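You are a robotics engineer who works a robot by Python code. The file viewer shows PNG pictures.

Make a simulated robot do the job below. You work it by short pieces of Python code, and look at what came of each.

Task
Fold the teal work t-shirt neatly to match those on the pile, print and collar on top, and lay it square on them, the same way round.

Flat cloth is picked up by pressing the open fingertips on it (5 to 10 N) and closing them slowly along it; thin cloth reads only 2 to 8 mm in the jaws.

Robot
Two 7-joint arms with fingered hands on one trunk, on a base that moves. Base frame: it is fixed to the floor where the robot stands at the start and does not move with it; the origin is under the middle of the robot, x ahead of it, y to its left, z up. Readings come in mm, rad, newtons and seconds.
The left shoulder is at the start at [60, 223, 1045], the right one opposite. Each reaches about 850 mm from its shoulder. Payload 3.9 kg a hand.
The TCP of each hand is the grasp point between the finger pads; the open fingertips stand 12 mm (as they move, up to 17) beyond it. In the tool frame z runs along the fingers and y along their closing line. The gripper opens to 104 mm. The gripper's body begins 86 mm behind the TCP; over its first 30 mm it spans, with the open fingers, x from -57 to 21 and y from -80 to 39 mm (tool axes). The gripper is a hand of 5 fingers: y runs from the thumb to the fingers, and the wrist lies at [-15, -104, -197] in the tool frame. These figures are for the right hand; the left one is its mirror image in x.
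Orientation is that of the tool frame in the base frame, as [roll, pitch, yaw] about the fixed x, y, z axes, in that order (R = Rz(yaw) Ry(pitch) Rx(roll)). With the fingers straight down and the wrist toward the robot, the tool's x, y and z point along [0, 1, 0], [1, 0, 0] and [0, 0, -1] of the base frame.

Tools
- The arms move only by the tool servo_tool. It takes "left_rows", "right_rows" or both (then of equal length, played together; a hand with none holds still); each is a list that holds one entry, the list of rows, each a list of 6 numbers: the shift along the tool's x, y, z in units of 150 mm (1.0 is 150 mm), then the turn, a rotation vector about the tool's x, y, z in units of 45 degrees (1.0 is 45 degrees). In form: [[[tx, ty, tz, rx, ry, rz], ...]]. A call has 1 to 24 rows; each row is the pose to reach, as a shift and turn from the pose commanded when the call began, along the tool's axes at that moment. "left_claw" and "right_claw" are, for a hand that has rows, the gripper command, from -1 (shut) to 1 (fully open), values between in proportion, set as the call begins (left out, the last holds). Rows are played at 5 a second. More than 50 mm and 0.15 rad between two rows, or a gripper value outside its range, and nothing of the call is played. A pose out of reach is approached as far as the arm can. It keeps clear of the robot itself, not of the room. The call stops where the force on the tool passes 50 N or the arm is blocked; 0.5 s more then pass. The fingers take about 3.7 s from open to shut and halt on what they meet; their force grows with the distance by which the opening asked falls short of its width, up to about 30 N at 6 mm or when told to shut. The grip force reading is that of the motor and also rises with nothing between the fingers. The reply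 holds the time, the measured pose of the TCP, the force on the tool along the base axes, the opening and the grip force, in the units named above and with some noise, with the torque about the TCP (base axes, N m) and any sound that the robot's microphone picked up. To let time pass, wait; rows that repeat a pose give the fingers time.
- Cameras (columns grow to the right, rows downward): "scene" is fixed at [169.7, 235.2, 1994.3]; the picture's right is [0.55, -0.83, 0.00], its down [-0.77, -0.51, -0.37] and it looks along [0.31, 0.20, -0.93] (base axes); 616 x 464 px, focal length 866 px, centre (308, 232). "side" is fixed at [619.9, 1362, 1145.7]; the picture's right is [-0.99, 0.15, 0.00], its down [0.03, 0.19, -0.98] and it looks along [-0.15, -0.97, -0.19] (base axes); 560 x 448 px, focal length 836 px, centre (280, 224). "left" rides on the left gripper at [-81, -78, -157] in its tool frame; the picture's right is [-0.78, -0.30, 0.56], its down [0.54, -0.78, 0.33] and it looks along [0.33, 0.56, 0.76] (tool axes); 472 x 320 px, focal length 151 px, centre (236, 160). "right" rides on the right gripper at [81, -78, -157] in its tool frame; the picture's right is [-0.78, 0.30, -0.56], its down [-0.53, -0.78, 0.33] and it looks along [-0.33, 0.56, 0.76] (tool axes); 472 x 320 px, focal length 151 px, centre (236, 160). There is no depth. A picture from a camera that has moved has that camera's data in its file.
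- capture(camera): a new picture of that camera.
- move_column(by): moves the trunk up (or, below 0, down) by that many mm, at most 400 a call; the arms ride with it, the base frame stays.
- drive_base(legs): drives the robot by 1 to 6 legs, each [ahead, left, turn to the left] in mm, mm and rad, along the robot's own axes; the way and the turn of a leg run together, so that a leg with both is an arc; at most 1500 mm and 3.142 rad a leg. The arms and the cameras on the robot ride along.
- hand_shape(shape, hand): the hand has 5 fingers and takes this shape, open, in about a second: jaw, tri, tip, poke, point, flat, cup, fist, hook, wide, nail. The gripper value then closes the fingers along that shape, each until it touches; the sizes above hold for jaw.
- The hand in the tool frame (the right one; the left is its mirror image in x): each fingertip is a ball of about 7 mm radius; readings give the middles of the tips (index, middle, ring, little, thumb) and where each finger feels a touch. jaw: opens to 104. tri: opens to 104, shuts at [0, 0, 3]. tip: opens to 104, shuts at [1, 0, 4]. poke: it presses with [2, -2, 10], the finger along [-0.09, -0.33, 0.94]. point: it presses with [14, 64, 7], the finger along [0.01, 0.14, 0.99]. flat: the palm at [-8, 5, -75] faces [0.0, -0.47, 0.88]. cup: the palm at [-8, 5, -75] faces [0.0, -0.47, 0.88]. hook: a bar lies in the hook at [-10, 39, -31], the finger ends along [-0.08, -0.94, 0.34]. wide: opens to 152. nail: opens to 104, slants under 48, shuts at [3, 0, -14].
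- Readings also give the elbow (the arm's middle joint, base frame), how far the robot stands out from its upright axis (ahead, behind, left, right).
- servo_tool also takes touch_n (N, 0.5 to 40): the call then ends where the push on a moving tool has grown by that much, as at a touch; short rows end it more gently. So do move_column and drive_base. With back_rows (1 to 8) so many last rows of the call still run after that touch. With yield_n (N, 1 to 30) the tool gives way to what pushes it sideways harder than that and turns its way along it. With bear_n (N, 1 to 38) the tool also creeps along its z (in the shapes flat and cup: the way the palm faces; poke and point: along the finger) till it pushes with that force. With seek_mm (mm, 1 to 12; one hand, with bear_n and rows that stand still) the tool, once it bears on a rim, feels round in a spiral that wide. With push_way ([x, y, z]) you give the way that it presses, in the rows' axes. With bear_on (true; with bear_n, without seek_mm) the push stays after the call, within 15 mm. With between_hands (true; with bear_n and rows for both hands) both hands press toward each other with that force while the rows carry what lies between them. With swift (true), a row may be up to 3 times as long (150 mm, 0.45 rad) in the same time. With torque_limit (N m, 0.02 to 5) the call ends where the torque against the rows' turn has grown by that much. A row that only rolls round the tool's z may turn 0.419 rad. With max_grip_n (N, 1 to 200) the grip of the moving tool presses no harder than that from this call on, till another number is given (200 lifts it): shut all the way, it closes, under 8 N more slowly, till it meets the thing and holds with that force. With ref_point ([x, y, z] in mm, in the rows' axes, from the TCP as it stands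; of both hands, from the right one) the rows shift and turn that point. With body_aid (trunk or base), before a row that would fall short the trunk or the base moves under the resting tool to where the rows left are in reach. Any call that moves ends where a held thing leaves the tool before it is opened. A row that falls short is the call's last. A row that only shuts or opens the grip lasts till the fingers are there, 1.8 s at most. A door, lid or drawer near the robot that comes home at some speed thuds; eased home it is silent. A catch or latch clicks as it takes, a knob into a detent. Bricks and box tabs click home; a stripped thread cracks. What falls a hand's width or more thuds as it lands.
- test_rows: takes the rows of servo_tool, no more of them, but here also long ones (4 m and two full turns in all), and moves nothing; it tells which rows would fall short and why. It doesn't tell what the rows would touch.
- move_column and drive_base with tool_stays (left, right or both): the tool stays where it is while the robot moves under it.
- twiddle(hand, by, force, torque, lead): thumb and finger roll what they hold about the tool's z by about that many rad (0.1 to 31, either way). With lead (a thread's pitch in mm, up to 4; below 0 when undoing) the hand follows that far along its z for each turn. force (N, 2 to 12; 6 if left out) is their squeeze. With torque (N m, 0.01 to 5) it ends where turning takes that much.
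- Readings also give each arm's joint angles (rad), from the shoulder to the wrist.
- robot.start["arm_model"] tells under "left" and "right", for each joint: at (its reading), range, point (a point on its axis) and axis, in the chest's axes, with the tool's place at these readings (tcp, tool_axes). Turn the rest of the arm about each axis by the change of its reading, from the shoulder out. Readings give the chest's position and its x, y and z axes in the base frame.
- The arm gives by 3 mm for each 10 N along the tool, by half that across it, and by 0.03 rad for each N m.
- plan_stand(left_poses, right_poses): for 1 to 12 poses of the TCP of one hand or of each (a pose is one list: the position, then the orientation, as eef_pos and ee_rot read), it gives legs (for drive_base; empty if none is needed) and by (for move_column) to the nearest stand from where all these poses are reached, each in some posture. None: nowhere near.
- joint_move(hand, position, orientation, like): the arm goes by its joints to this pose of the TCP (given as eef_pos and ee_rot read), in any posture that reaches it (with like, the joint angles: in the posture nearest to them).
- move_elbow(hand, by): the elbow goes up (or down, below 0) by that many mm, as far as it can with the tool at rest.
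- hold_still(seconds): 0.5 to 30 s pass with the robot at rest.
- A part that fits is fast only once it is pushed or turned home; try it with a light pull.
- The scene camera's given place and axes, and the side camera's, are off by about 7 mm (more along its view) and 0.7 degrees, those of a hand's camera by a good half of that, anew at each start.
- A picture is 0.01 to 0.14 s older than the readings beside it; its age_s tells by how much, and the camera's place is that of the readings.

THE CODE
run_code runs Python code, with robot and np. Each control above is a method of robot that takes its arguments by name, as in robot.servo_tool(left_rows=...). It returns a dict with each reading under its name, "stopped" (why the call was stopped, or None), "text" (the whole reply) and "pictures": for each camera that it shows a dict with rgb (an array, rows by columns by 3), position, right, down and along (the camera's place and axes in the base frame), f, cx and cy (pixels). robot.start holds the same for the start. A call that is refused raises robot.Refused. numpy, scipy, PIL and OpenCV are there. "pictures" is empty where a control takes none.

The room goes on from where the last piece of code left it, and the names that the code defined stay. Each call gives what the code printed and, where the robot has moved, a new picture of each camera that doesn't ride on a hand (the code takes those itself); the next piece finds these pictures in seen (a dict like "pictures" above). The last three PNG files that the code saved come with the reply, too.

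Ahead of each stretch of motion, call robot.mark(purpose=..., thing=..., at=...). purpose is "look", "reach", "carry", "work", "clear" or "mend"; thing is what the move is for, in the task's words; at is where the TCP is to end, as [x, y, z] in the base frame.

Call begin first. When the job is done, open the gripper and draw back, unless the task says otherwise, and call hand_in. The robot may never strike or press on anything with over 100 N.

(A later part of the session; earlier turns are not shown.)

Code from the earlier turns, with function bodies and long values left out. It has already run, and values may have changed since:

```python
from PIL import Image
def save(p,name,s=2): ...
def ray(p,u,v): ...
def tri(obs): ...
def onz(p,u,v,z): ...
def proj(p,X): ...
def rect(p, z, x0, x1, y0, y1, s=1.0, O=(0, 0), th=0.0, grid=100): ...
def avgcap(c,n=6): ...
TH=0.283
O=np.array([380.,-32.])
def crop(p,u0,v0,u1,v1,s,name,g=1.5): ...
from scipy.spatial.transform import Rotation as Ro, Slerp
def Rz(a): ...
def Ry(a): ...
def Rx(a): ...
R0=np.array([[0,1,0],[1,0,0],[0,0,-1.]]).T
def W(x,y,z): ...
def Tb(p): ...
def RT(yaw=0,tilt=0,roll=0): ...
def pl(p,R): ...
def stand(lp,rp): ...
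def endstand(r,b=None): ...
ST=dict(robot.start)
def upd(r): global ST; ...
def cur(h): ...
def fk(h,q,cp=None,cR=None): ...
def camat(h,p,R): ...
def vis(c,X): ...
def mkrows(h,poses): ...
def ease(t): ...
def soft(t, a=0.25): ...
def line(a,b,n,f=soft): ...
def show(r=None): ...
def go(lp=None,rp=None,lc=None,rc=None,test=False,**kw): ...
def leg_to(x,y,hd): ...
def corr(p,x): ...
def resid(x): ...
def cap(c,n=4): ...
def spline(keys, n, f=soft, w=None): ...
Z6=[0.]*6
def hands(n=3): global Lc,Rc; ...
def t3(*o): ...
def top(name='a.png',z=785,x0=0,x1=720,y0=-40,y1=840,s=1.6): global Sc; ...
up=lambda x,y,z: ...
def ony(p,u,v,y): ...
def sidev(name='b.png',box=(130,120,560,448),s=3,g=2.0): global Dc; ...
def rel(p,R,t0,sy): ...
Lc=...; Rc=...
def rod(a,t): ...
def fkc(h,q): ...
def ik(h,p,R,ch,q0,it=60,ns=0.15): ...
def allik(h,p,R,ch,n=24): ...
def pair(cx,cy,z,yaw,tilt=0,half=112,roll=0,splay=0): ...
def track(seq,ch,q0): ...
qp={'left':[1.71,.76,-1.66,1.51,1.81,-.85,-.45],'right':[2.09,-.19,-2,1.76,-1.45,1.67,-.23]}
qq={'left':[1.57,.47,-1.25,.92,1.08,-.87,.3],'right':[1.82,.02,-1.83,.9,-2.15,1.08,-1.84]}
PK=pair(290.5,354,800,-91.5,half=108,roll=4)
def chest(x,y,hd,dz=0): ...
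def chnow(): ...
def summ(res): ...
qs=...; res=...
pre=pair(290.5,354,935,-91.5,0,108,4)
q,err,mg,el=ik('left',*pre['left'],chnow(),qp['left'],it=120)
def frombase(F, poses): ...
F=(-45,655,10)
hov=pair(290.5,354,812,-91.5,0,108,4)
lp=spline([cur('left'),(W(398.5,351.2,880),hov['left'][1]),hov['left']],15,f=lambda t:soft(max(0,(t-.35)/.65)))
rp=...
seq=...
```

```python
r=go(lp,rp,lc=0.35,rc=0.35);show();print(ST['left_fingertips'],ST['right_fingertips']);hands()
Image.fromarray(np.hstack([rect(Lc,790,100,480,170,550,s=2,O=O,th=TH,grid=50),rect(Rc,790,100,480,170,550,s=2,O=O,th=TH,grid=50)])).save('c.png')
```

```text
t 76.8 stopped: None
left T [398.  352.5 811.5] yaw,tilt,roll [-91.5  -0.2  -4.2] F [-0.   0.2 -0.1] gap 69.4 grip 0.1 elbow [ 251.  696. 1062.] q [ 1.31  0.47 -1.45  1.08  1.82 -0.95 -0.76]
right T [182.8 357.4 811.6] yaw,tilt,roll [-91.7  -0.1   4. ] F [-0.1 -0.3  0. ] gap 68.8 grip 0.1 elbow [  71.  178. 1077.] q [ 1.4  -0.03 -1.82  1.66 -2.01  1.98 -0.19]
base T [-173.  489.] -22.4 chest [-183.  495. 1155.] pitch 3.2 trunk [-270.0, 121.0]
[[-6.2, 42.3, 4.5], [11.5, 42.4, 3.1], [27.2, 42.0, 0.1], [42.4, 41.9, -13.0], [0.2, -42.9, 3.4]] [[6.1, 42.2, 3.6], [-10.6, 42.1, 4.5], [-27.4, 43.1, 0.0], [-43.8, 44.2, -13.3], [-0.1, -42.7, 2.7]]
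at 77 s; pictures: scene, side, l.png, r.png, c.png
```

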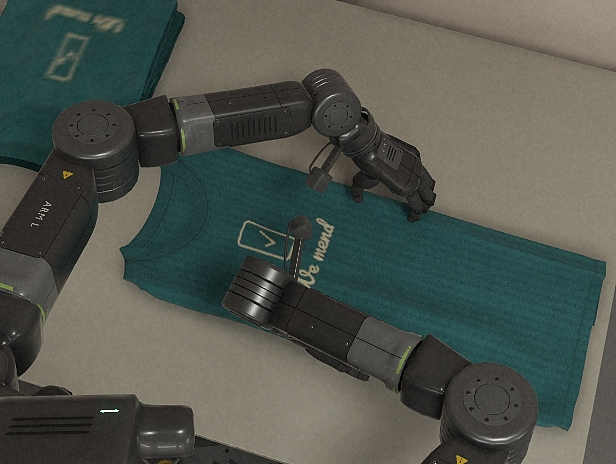

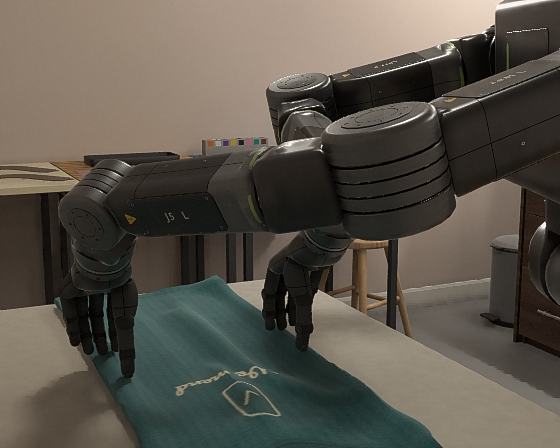

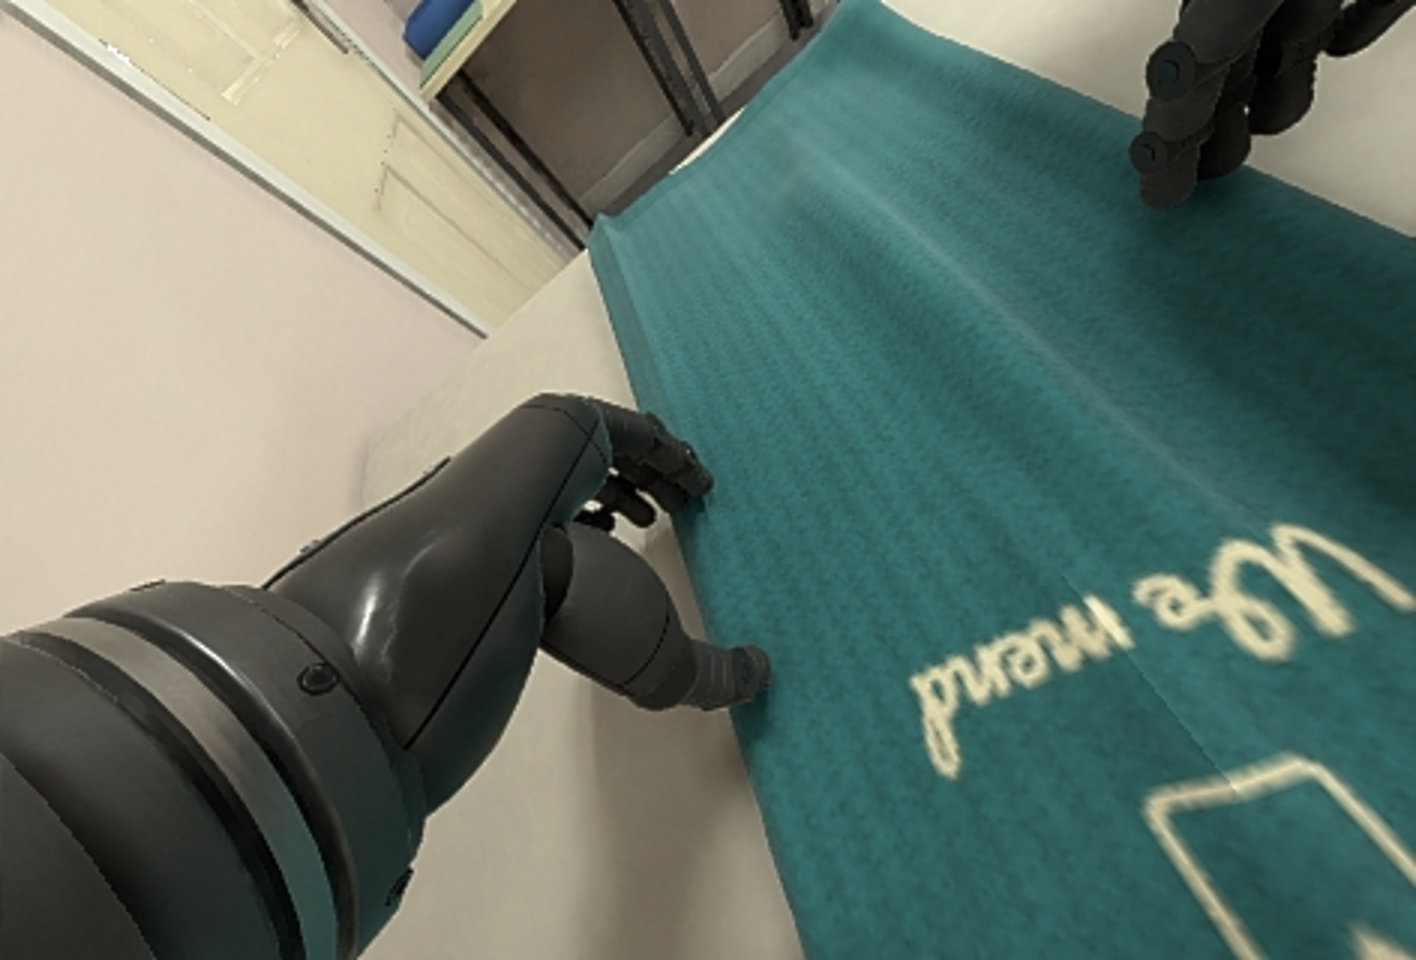

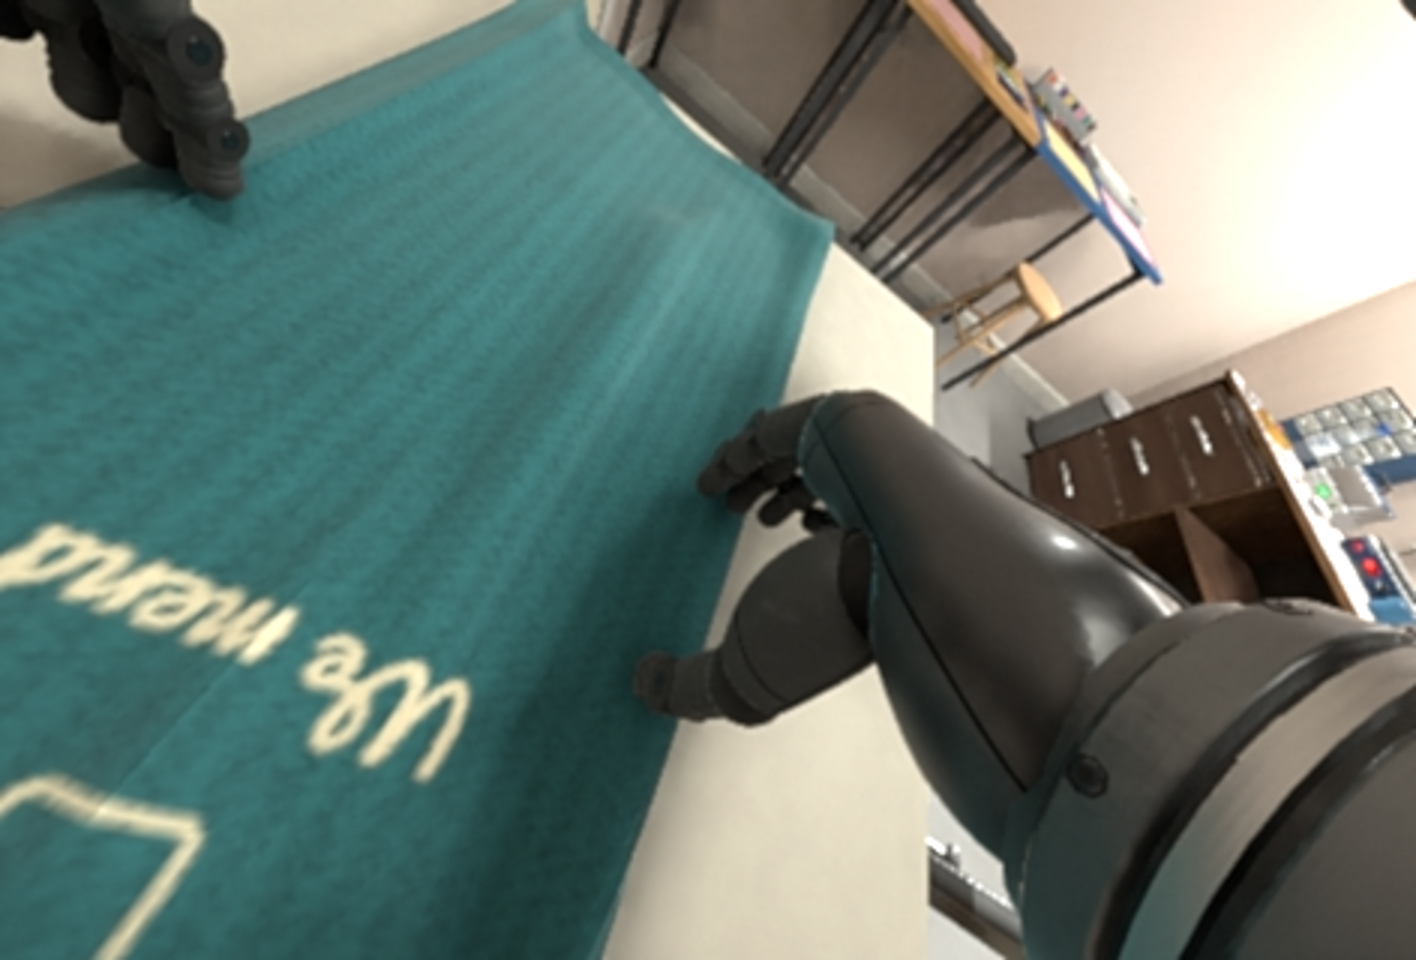

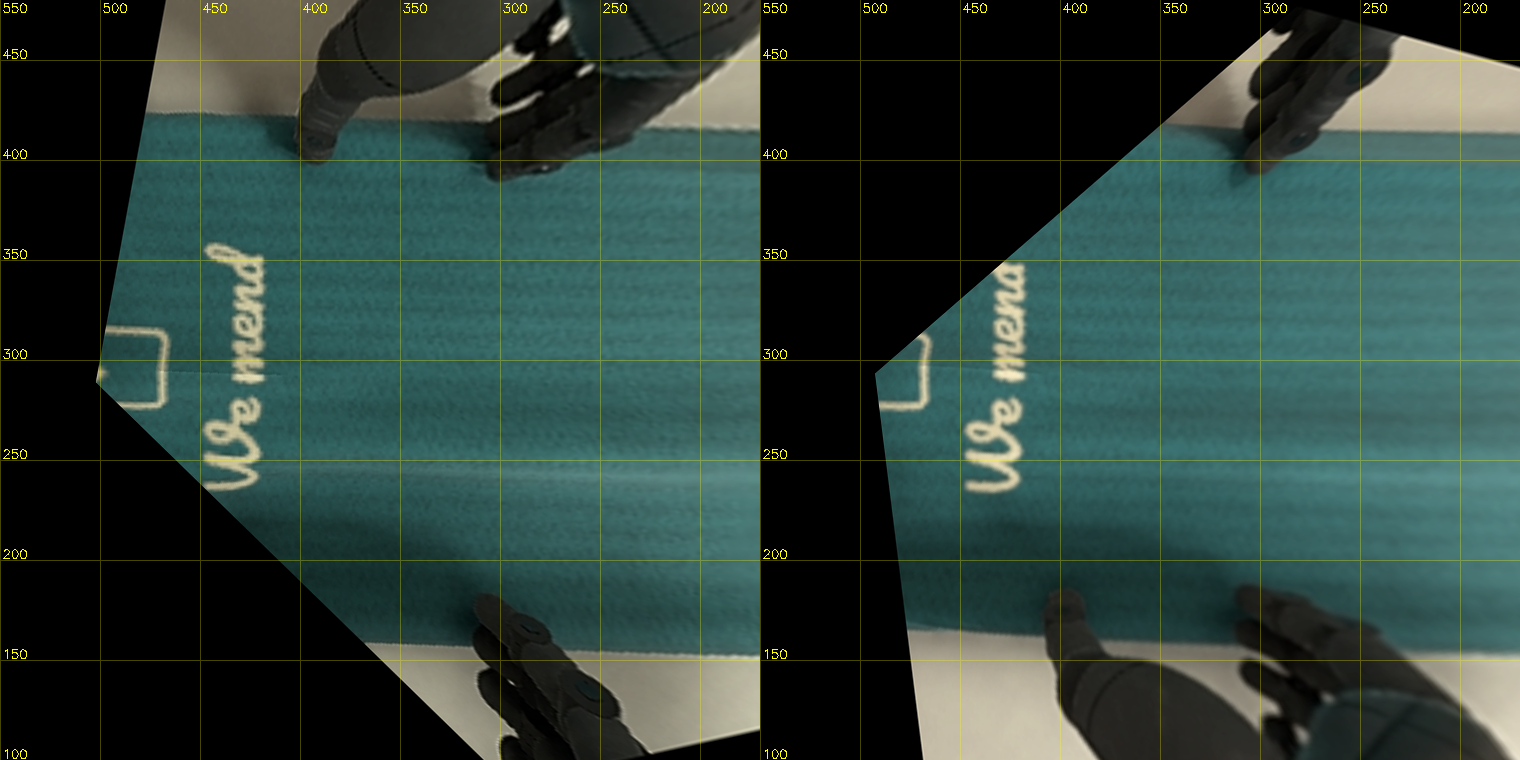

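```python
robot.mark(purpose='work',thing='teal work t-shirt, pinch across the middle',at=[float(v) for v in W(398,352,796)])
r=upd(robot.servo_tool(left_rows=[[Z6]*8],right_rows=[[Z6]*8],bear_n=8));show()
if min(ST['left_wrist_force'][2],ST['right_wrist_force'][2])>4.5:
    r=upd(robot.servo_tool(left_rows=[[Z6]*6],right_rows=[[Z6]*6],left_claw=-1,right_claw=-1,bear_n=8));show()
    print(ST['left_fingertips'],ST['right_fingertips'])
hands();sidev(box=(0,220,480,448))
```

```text
t 79.0 stopped: None
left T [396.9 351.8 794.7] yaw,tilt,roll [-91.4   0.2  -4.1] F [-0.8  0.6  7.1] gap 69.4 grip 0.1 elbow [ 248.  692. 1051.] q [ 1.27  0.45 -1.44  1.04  1.82 -0.93 -0.8 ]
right T [183.7 357.2 794.8] yaw,tilt,roll [-91.6   0.3   4. ] F [-0.4 -0.6  8. ] gap 69.0 grip 0.1 elbow [  70.  183. 1069.] q [ 1.38 -0.04 -1.84  1.62 -2.03  1.95 -0.2 ]
base T [-173.  489.] -22.4 chest [-185.  495. 1156.] pitch 3.1 trunk [-270.0, 121.0]
t 83.7 stopped: None
left T [397.  351.5 794.8] yaw,tilt,roll [-91.4  -0.1  -4. ] F [-0.2  1.6  8.7] gap 0.0 grip 29.6 elbow [ 248.  691. 1051.] q [ 1.27  0.45 -1.44  1.04  1.81 -0.93 -0.8 ]
right T [183.8 357.5 794.8] yaw,tilt,roll [-91.6   0.2   4.1] F [-0.9 -1.   7.8] gap 1.0 grip 30.1 elbow [  70.  183. 1069.] q [ 1.38 -0.04 -1.84  1.62 -2.03  1.95 -0.2 ]
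base T [-173.  489.] -22.4 chest [-185.  495. 1155.] pitch 3.1 trunk [-270.0, 121.0]
[[-6.6, 1.5, 3.3], [11.3, 1.0, 3.7], [27.9, 0.8, 1.1], [43.0, 36.7, -11.6], [0.3, -15.6, 3.0]] [[7.6, 2.1, 4.0], [-9.3, 2.0, 2.9], [-26.6, -0.1, 1.5], [-42.7, 40.7, -12.1], [0.9, -15.9, 1.5]]
at 86 s; pictures: scene, side, l.png, r.png, b.png
```

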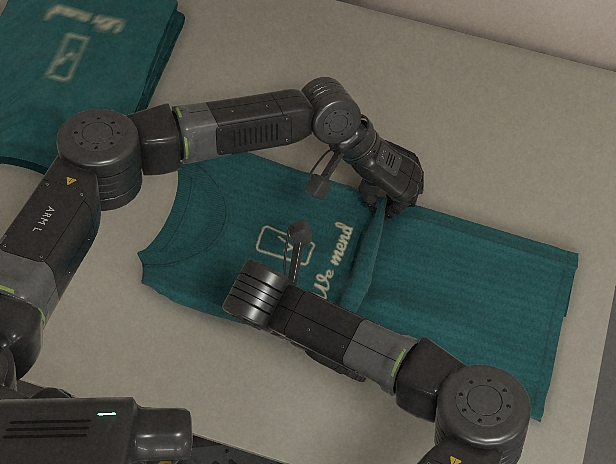

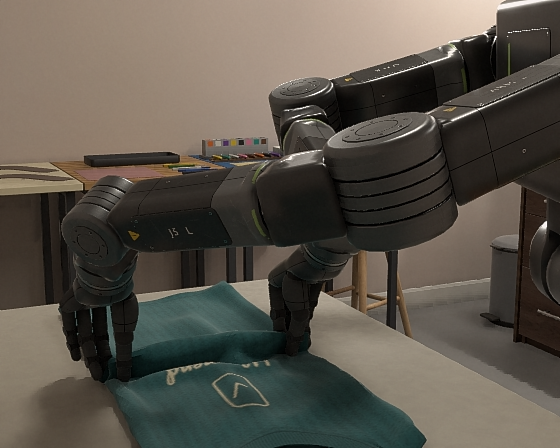

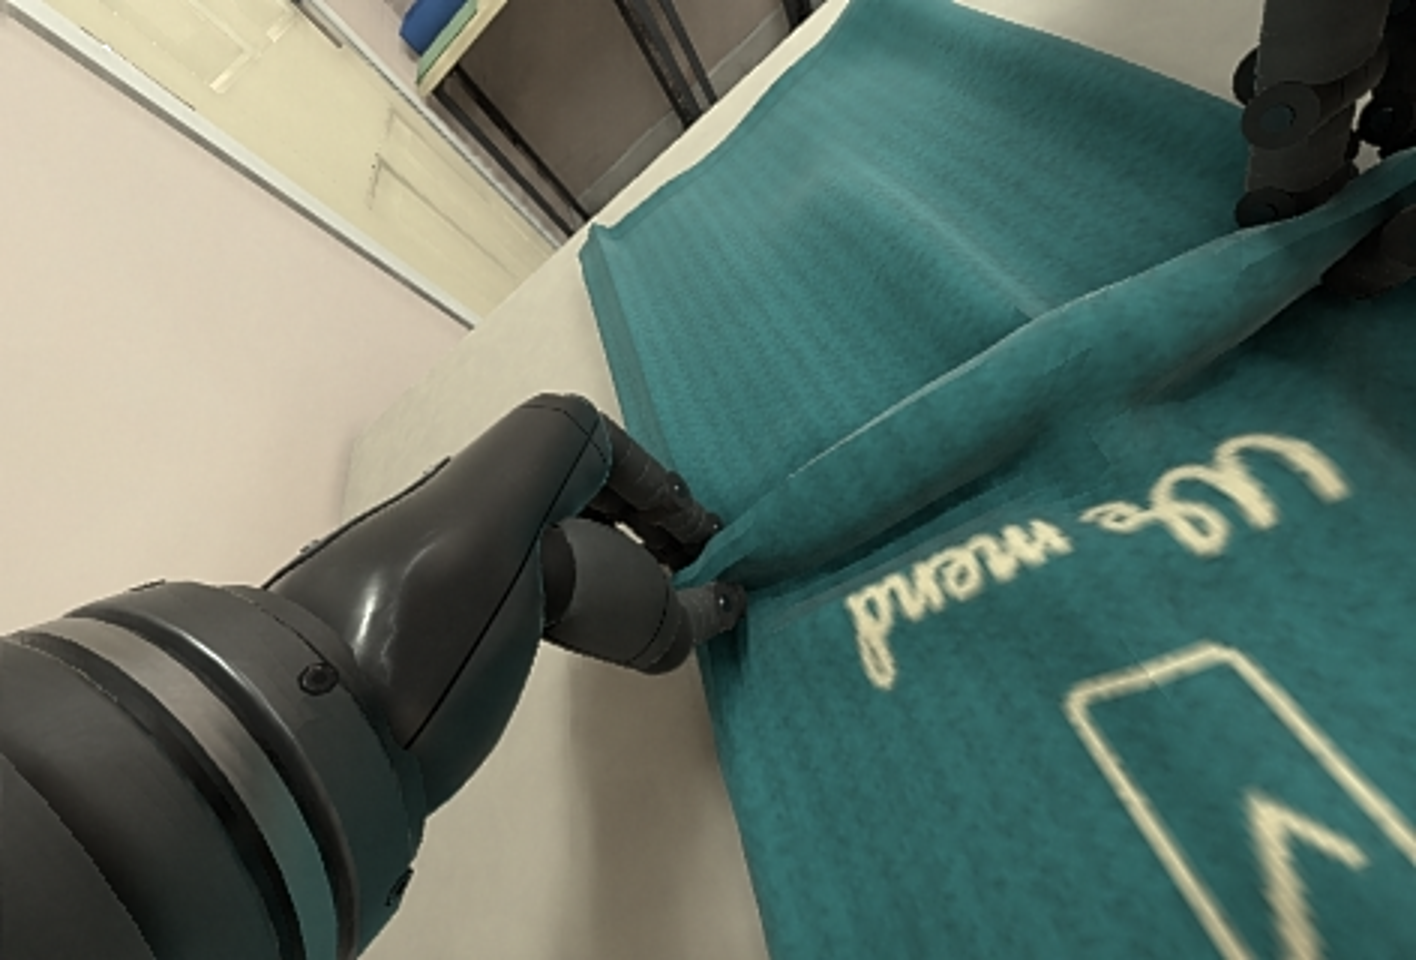

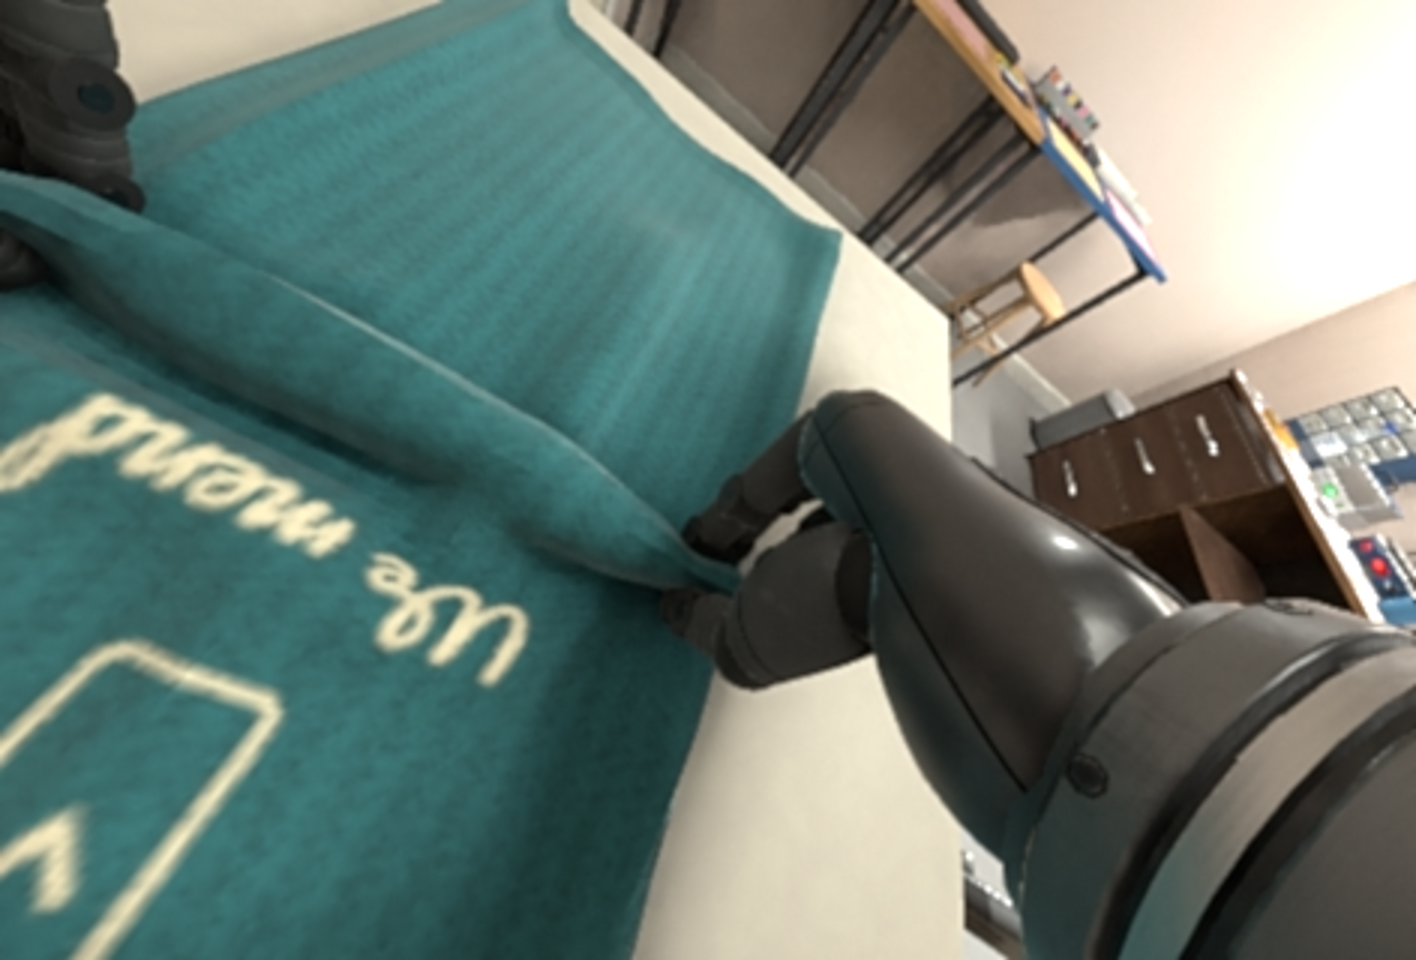

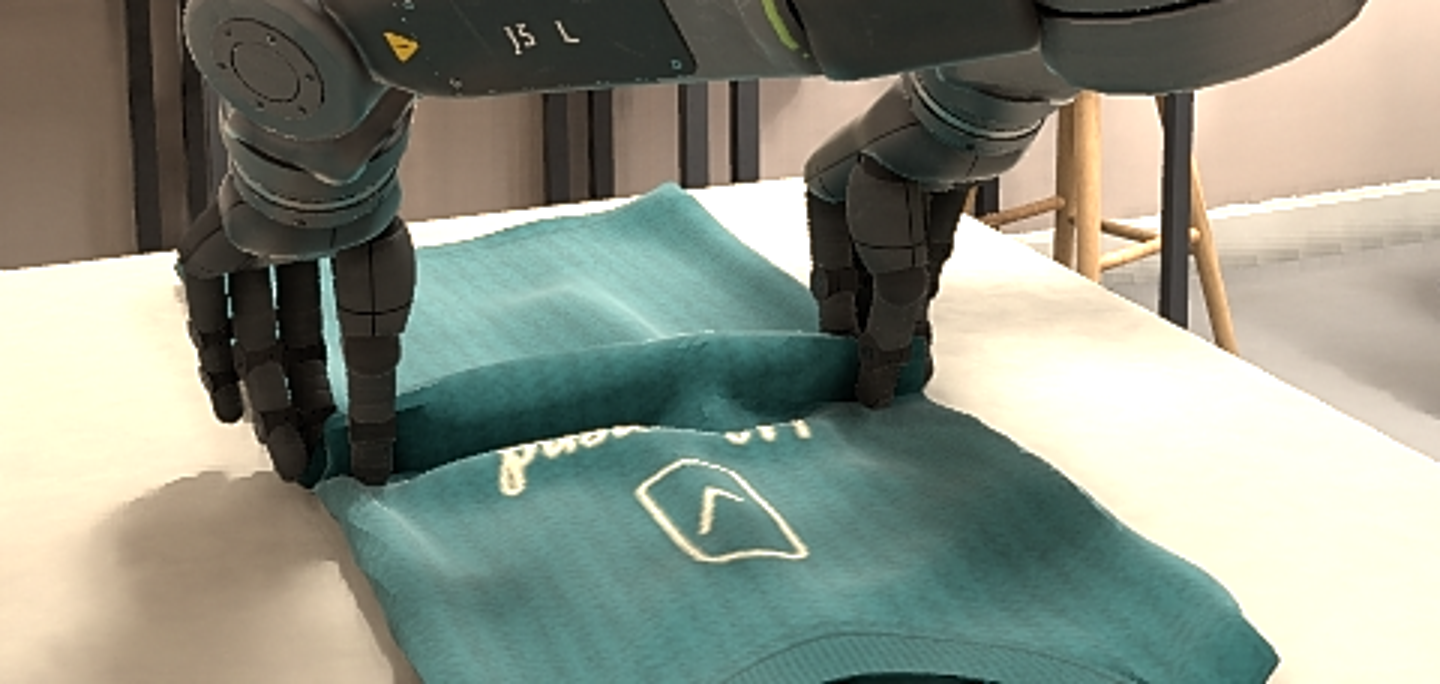

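```python
def pairpath(keys,n,f=soft):
    # keys: tuples for pair(); interpolated in those terms so that the hands keep their distance
    from scipy.interpolate import PchipInterpolator
    Kk=np.array(keys,float)
    d=np.maximum(np.linalg.norm(np.diff(Kk[:,:3],axis=0),axis=1),np.abs(np.diff(Kk[:,3]))*5.5)
    s=np.r_[0,np.cumsum(d+1e-6)];s/=s[-1];I=PchipInterpolator(s,Kk)
    ps=[pair(*I(min(1,f((i+1)/n)))) for i in range(n)]
    return [p['left'] for p in ps],[p['right'] for p in ps]
def pairnow():
    a=Tb(cur('left')[0]);b=Tb(cur('right')[0]);c=(a+b)/2;d=(a-b)/2
    e=[Ro.from_matrix(Rz(-TH)@cur(h)[1]@R0.T).as_euler('xyz',degrees=True) for h in('left','right')]
    return (c[0],c[1],c[2],np.degrees(np.arctan2(-d[0],d[1])),-(e[0][1]+e[1][1])/2,np.linalg.norm(d[:2]),(e[1][0]-e[0][0])/2)
print(np.round(pairnow(),1))
robot.mark(purpose='work',thing='teal work t-shirt, lift it to hang in half',at=[float(v) for v in W(401,352,1190)])
lp,rp=pairpath([pairnow(),(290.5,354.5,840,-91.5,0,110,4),(290.5,354.5,950,-91.5,0,111,4)],9)
r=go(lp,rp);show();hands();sidev(box=(0,150,480,448))
```

```text
[290.4 354.5 794.8 -91.6   0.1 106.6   4.1]
t 88.2 stopped: None
left T [401.7 352.5 945.5] yaw,tilt,roll [-91.5  -0.2  -4.2] F [-0.7  0.1 -0.6] gap 0.0 grip 29.8 elbow [ 263.  707. 1124.] q [ 1.52  0.52 -1.4   1.18  1.85 -1.13 -0.6 ]
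right T [179.9 357.  947.4] yaw,tilt,roll [-91.2  -0.3   3.8] F [ 0.1 -0.  -0.9] gap 0.6 grip 29.8 elbow [  74.  175. 1213.] q [ 1.82 -0.02 -1.77  1.78 -1.59  1.96 -0.17]
base T [-173.  489.] -22.4 chest [-183.  495. 1155.] pitch 3.3 trunk [-270.0, 121.0]
at 89 s; pictures: scene, side, l.png, r.png, b.png
```

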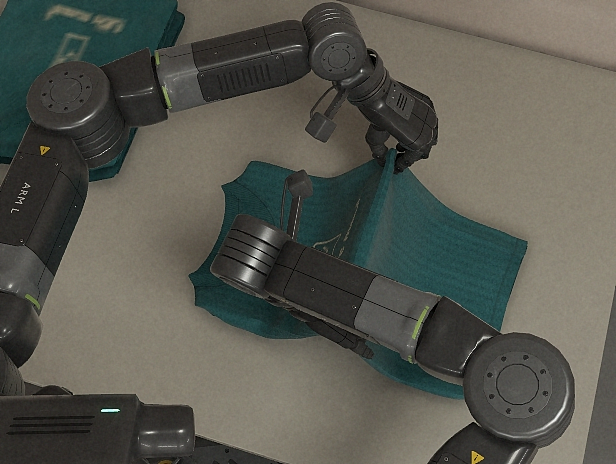

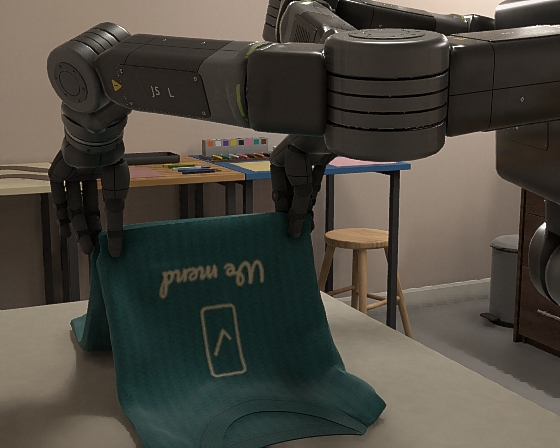

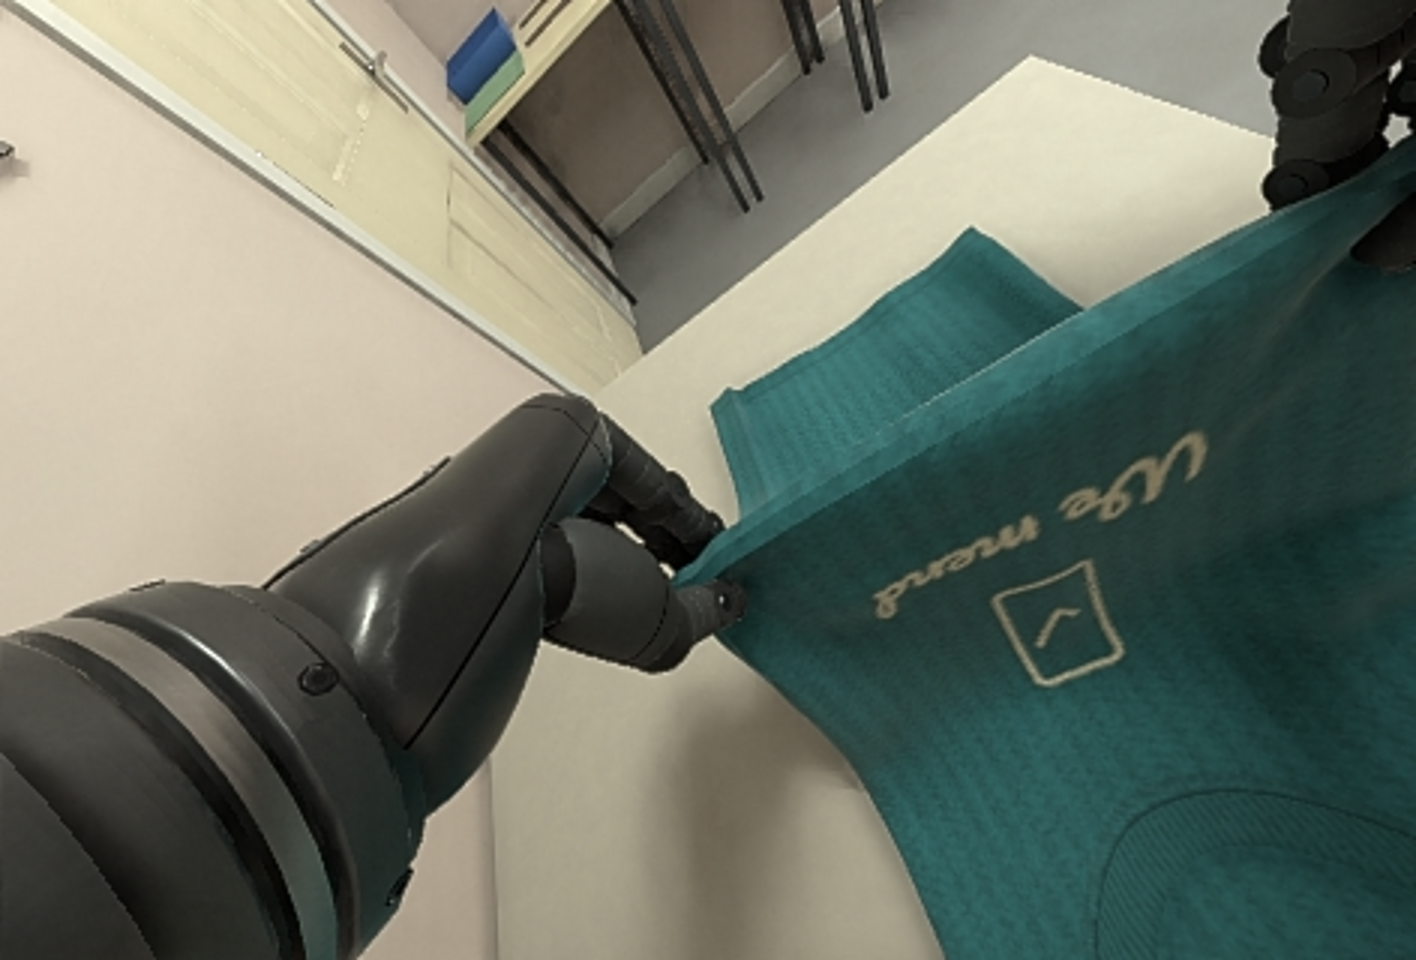

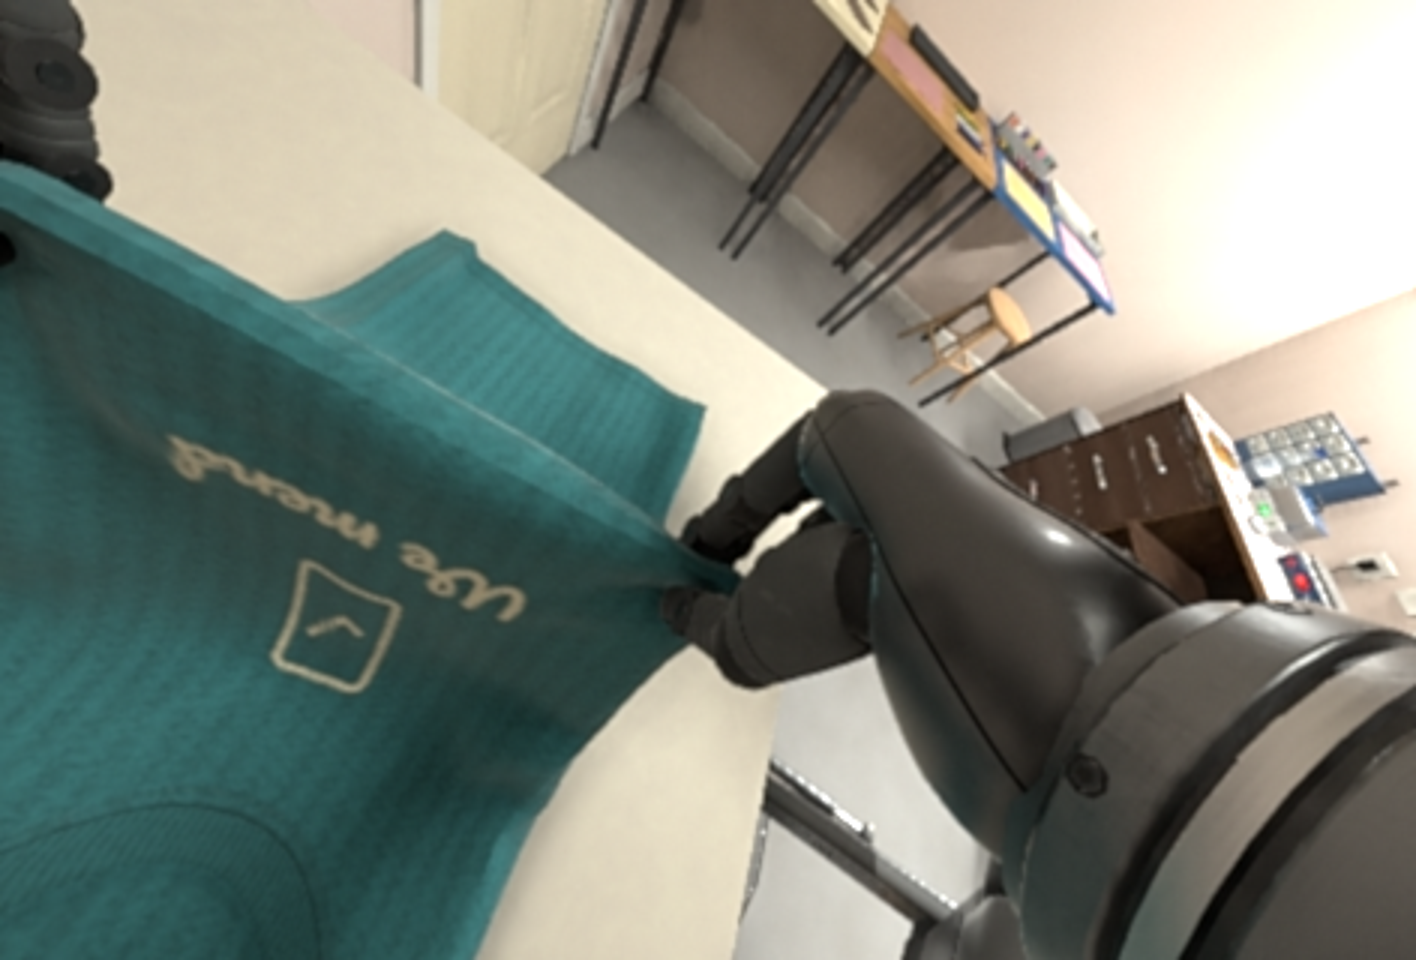

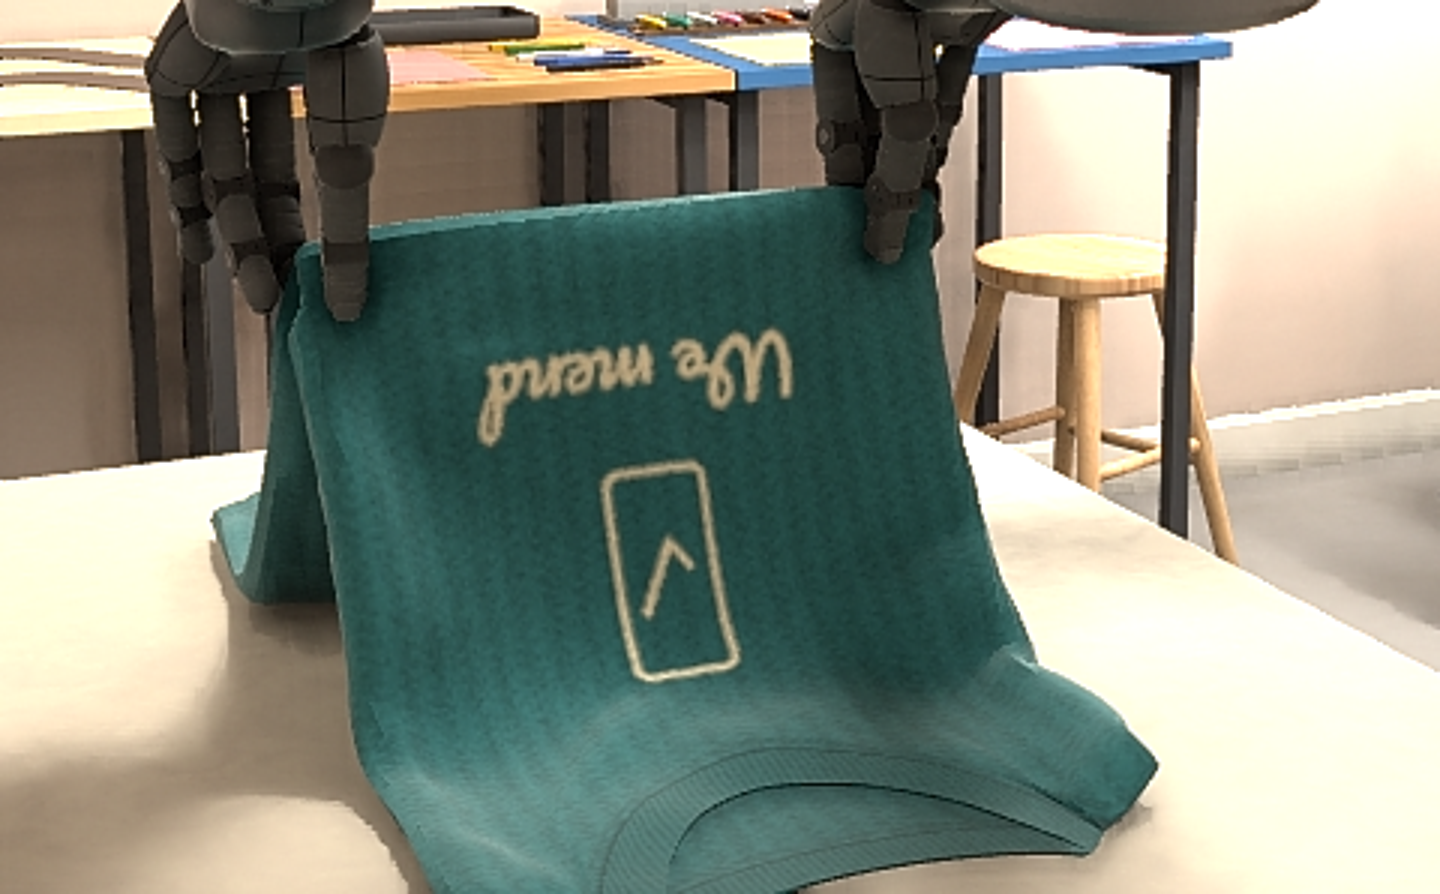

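```python
lp,rp=pairpath([pairnow(),(290.5,354.5,1060,-91.5,0,111.5,4),(288,358,1170,-91,0,111.5,4)],14,f=lambda t:soft(t,.25))
r=go(lp,rp,test=True)
if r['text'].startswith('every'):
    r=go(lp,rp);show();hands();sidev(box=(0,0,480,448),s=2)
```

```text
every row is in reach
left fingertips at the last pose, as now bent (base frame): [[658.0, 418.0, 1166.0], [675.0, 422.0, 1165.0], [690.0, 428.0, 1167.0], [716.0, 396.0, 1179.0], [659.0, 436.0, 1167.0]]
right fingertips at the last pose, as now bent (base frame): [[456.0, 363.0, 1166.0], [441.0, 359.0, 1166.0], [423.0, 356.0, 1166.0], [418.0, 313.0, 1178.0], [446.0, 379.0, 1167.0]]
t 92.1 stopped: None
left T [ 399.9  356.3 1169.5] yaw,tilt,roll [-90.9  -0.1  -4.3] F [-0.8 -0.1 -0.8] gap 0.0 grip 29.9 elbow [ 253.  671. 1239.] q [ 1.88  0.39 -1.3   0.93  1.96 -1.5  -0.53]
right T [ 176.5  360.3 1168.9] yaw,tilt,roll [-91.2   0.3   3.9] F [ 0.5  0.2 -1.1] gap 0.6 grip 29.7 elbow [ -22.  217. 1399.] q [ 2.48 -0.03 -1.8   1.56 -1.09  1.94 -0.55]
base T [-173.  489.] -22.4 chest [-183.  495. 1156.] pitch 3.2 trunk [-270.0, 121.0]
at 93 s; pictures: scene, side, l.png, r.png, b.png
```

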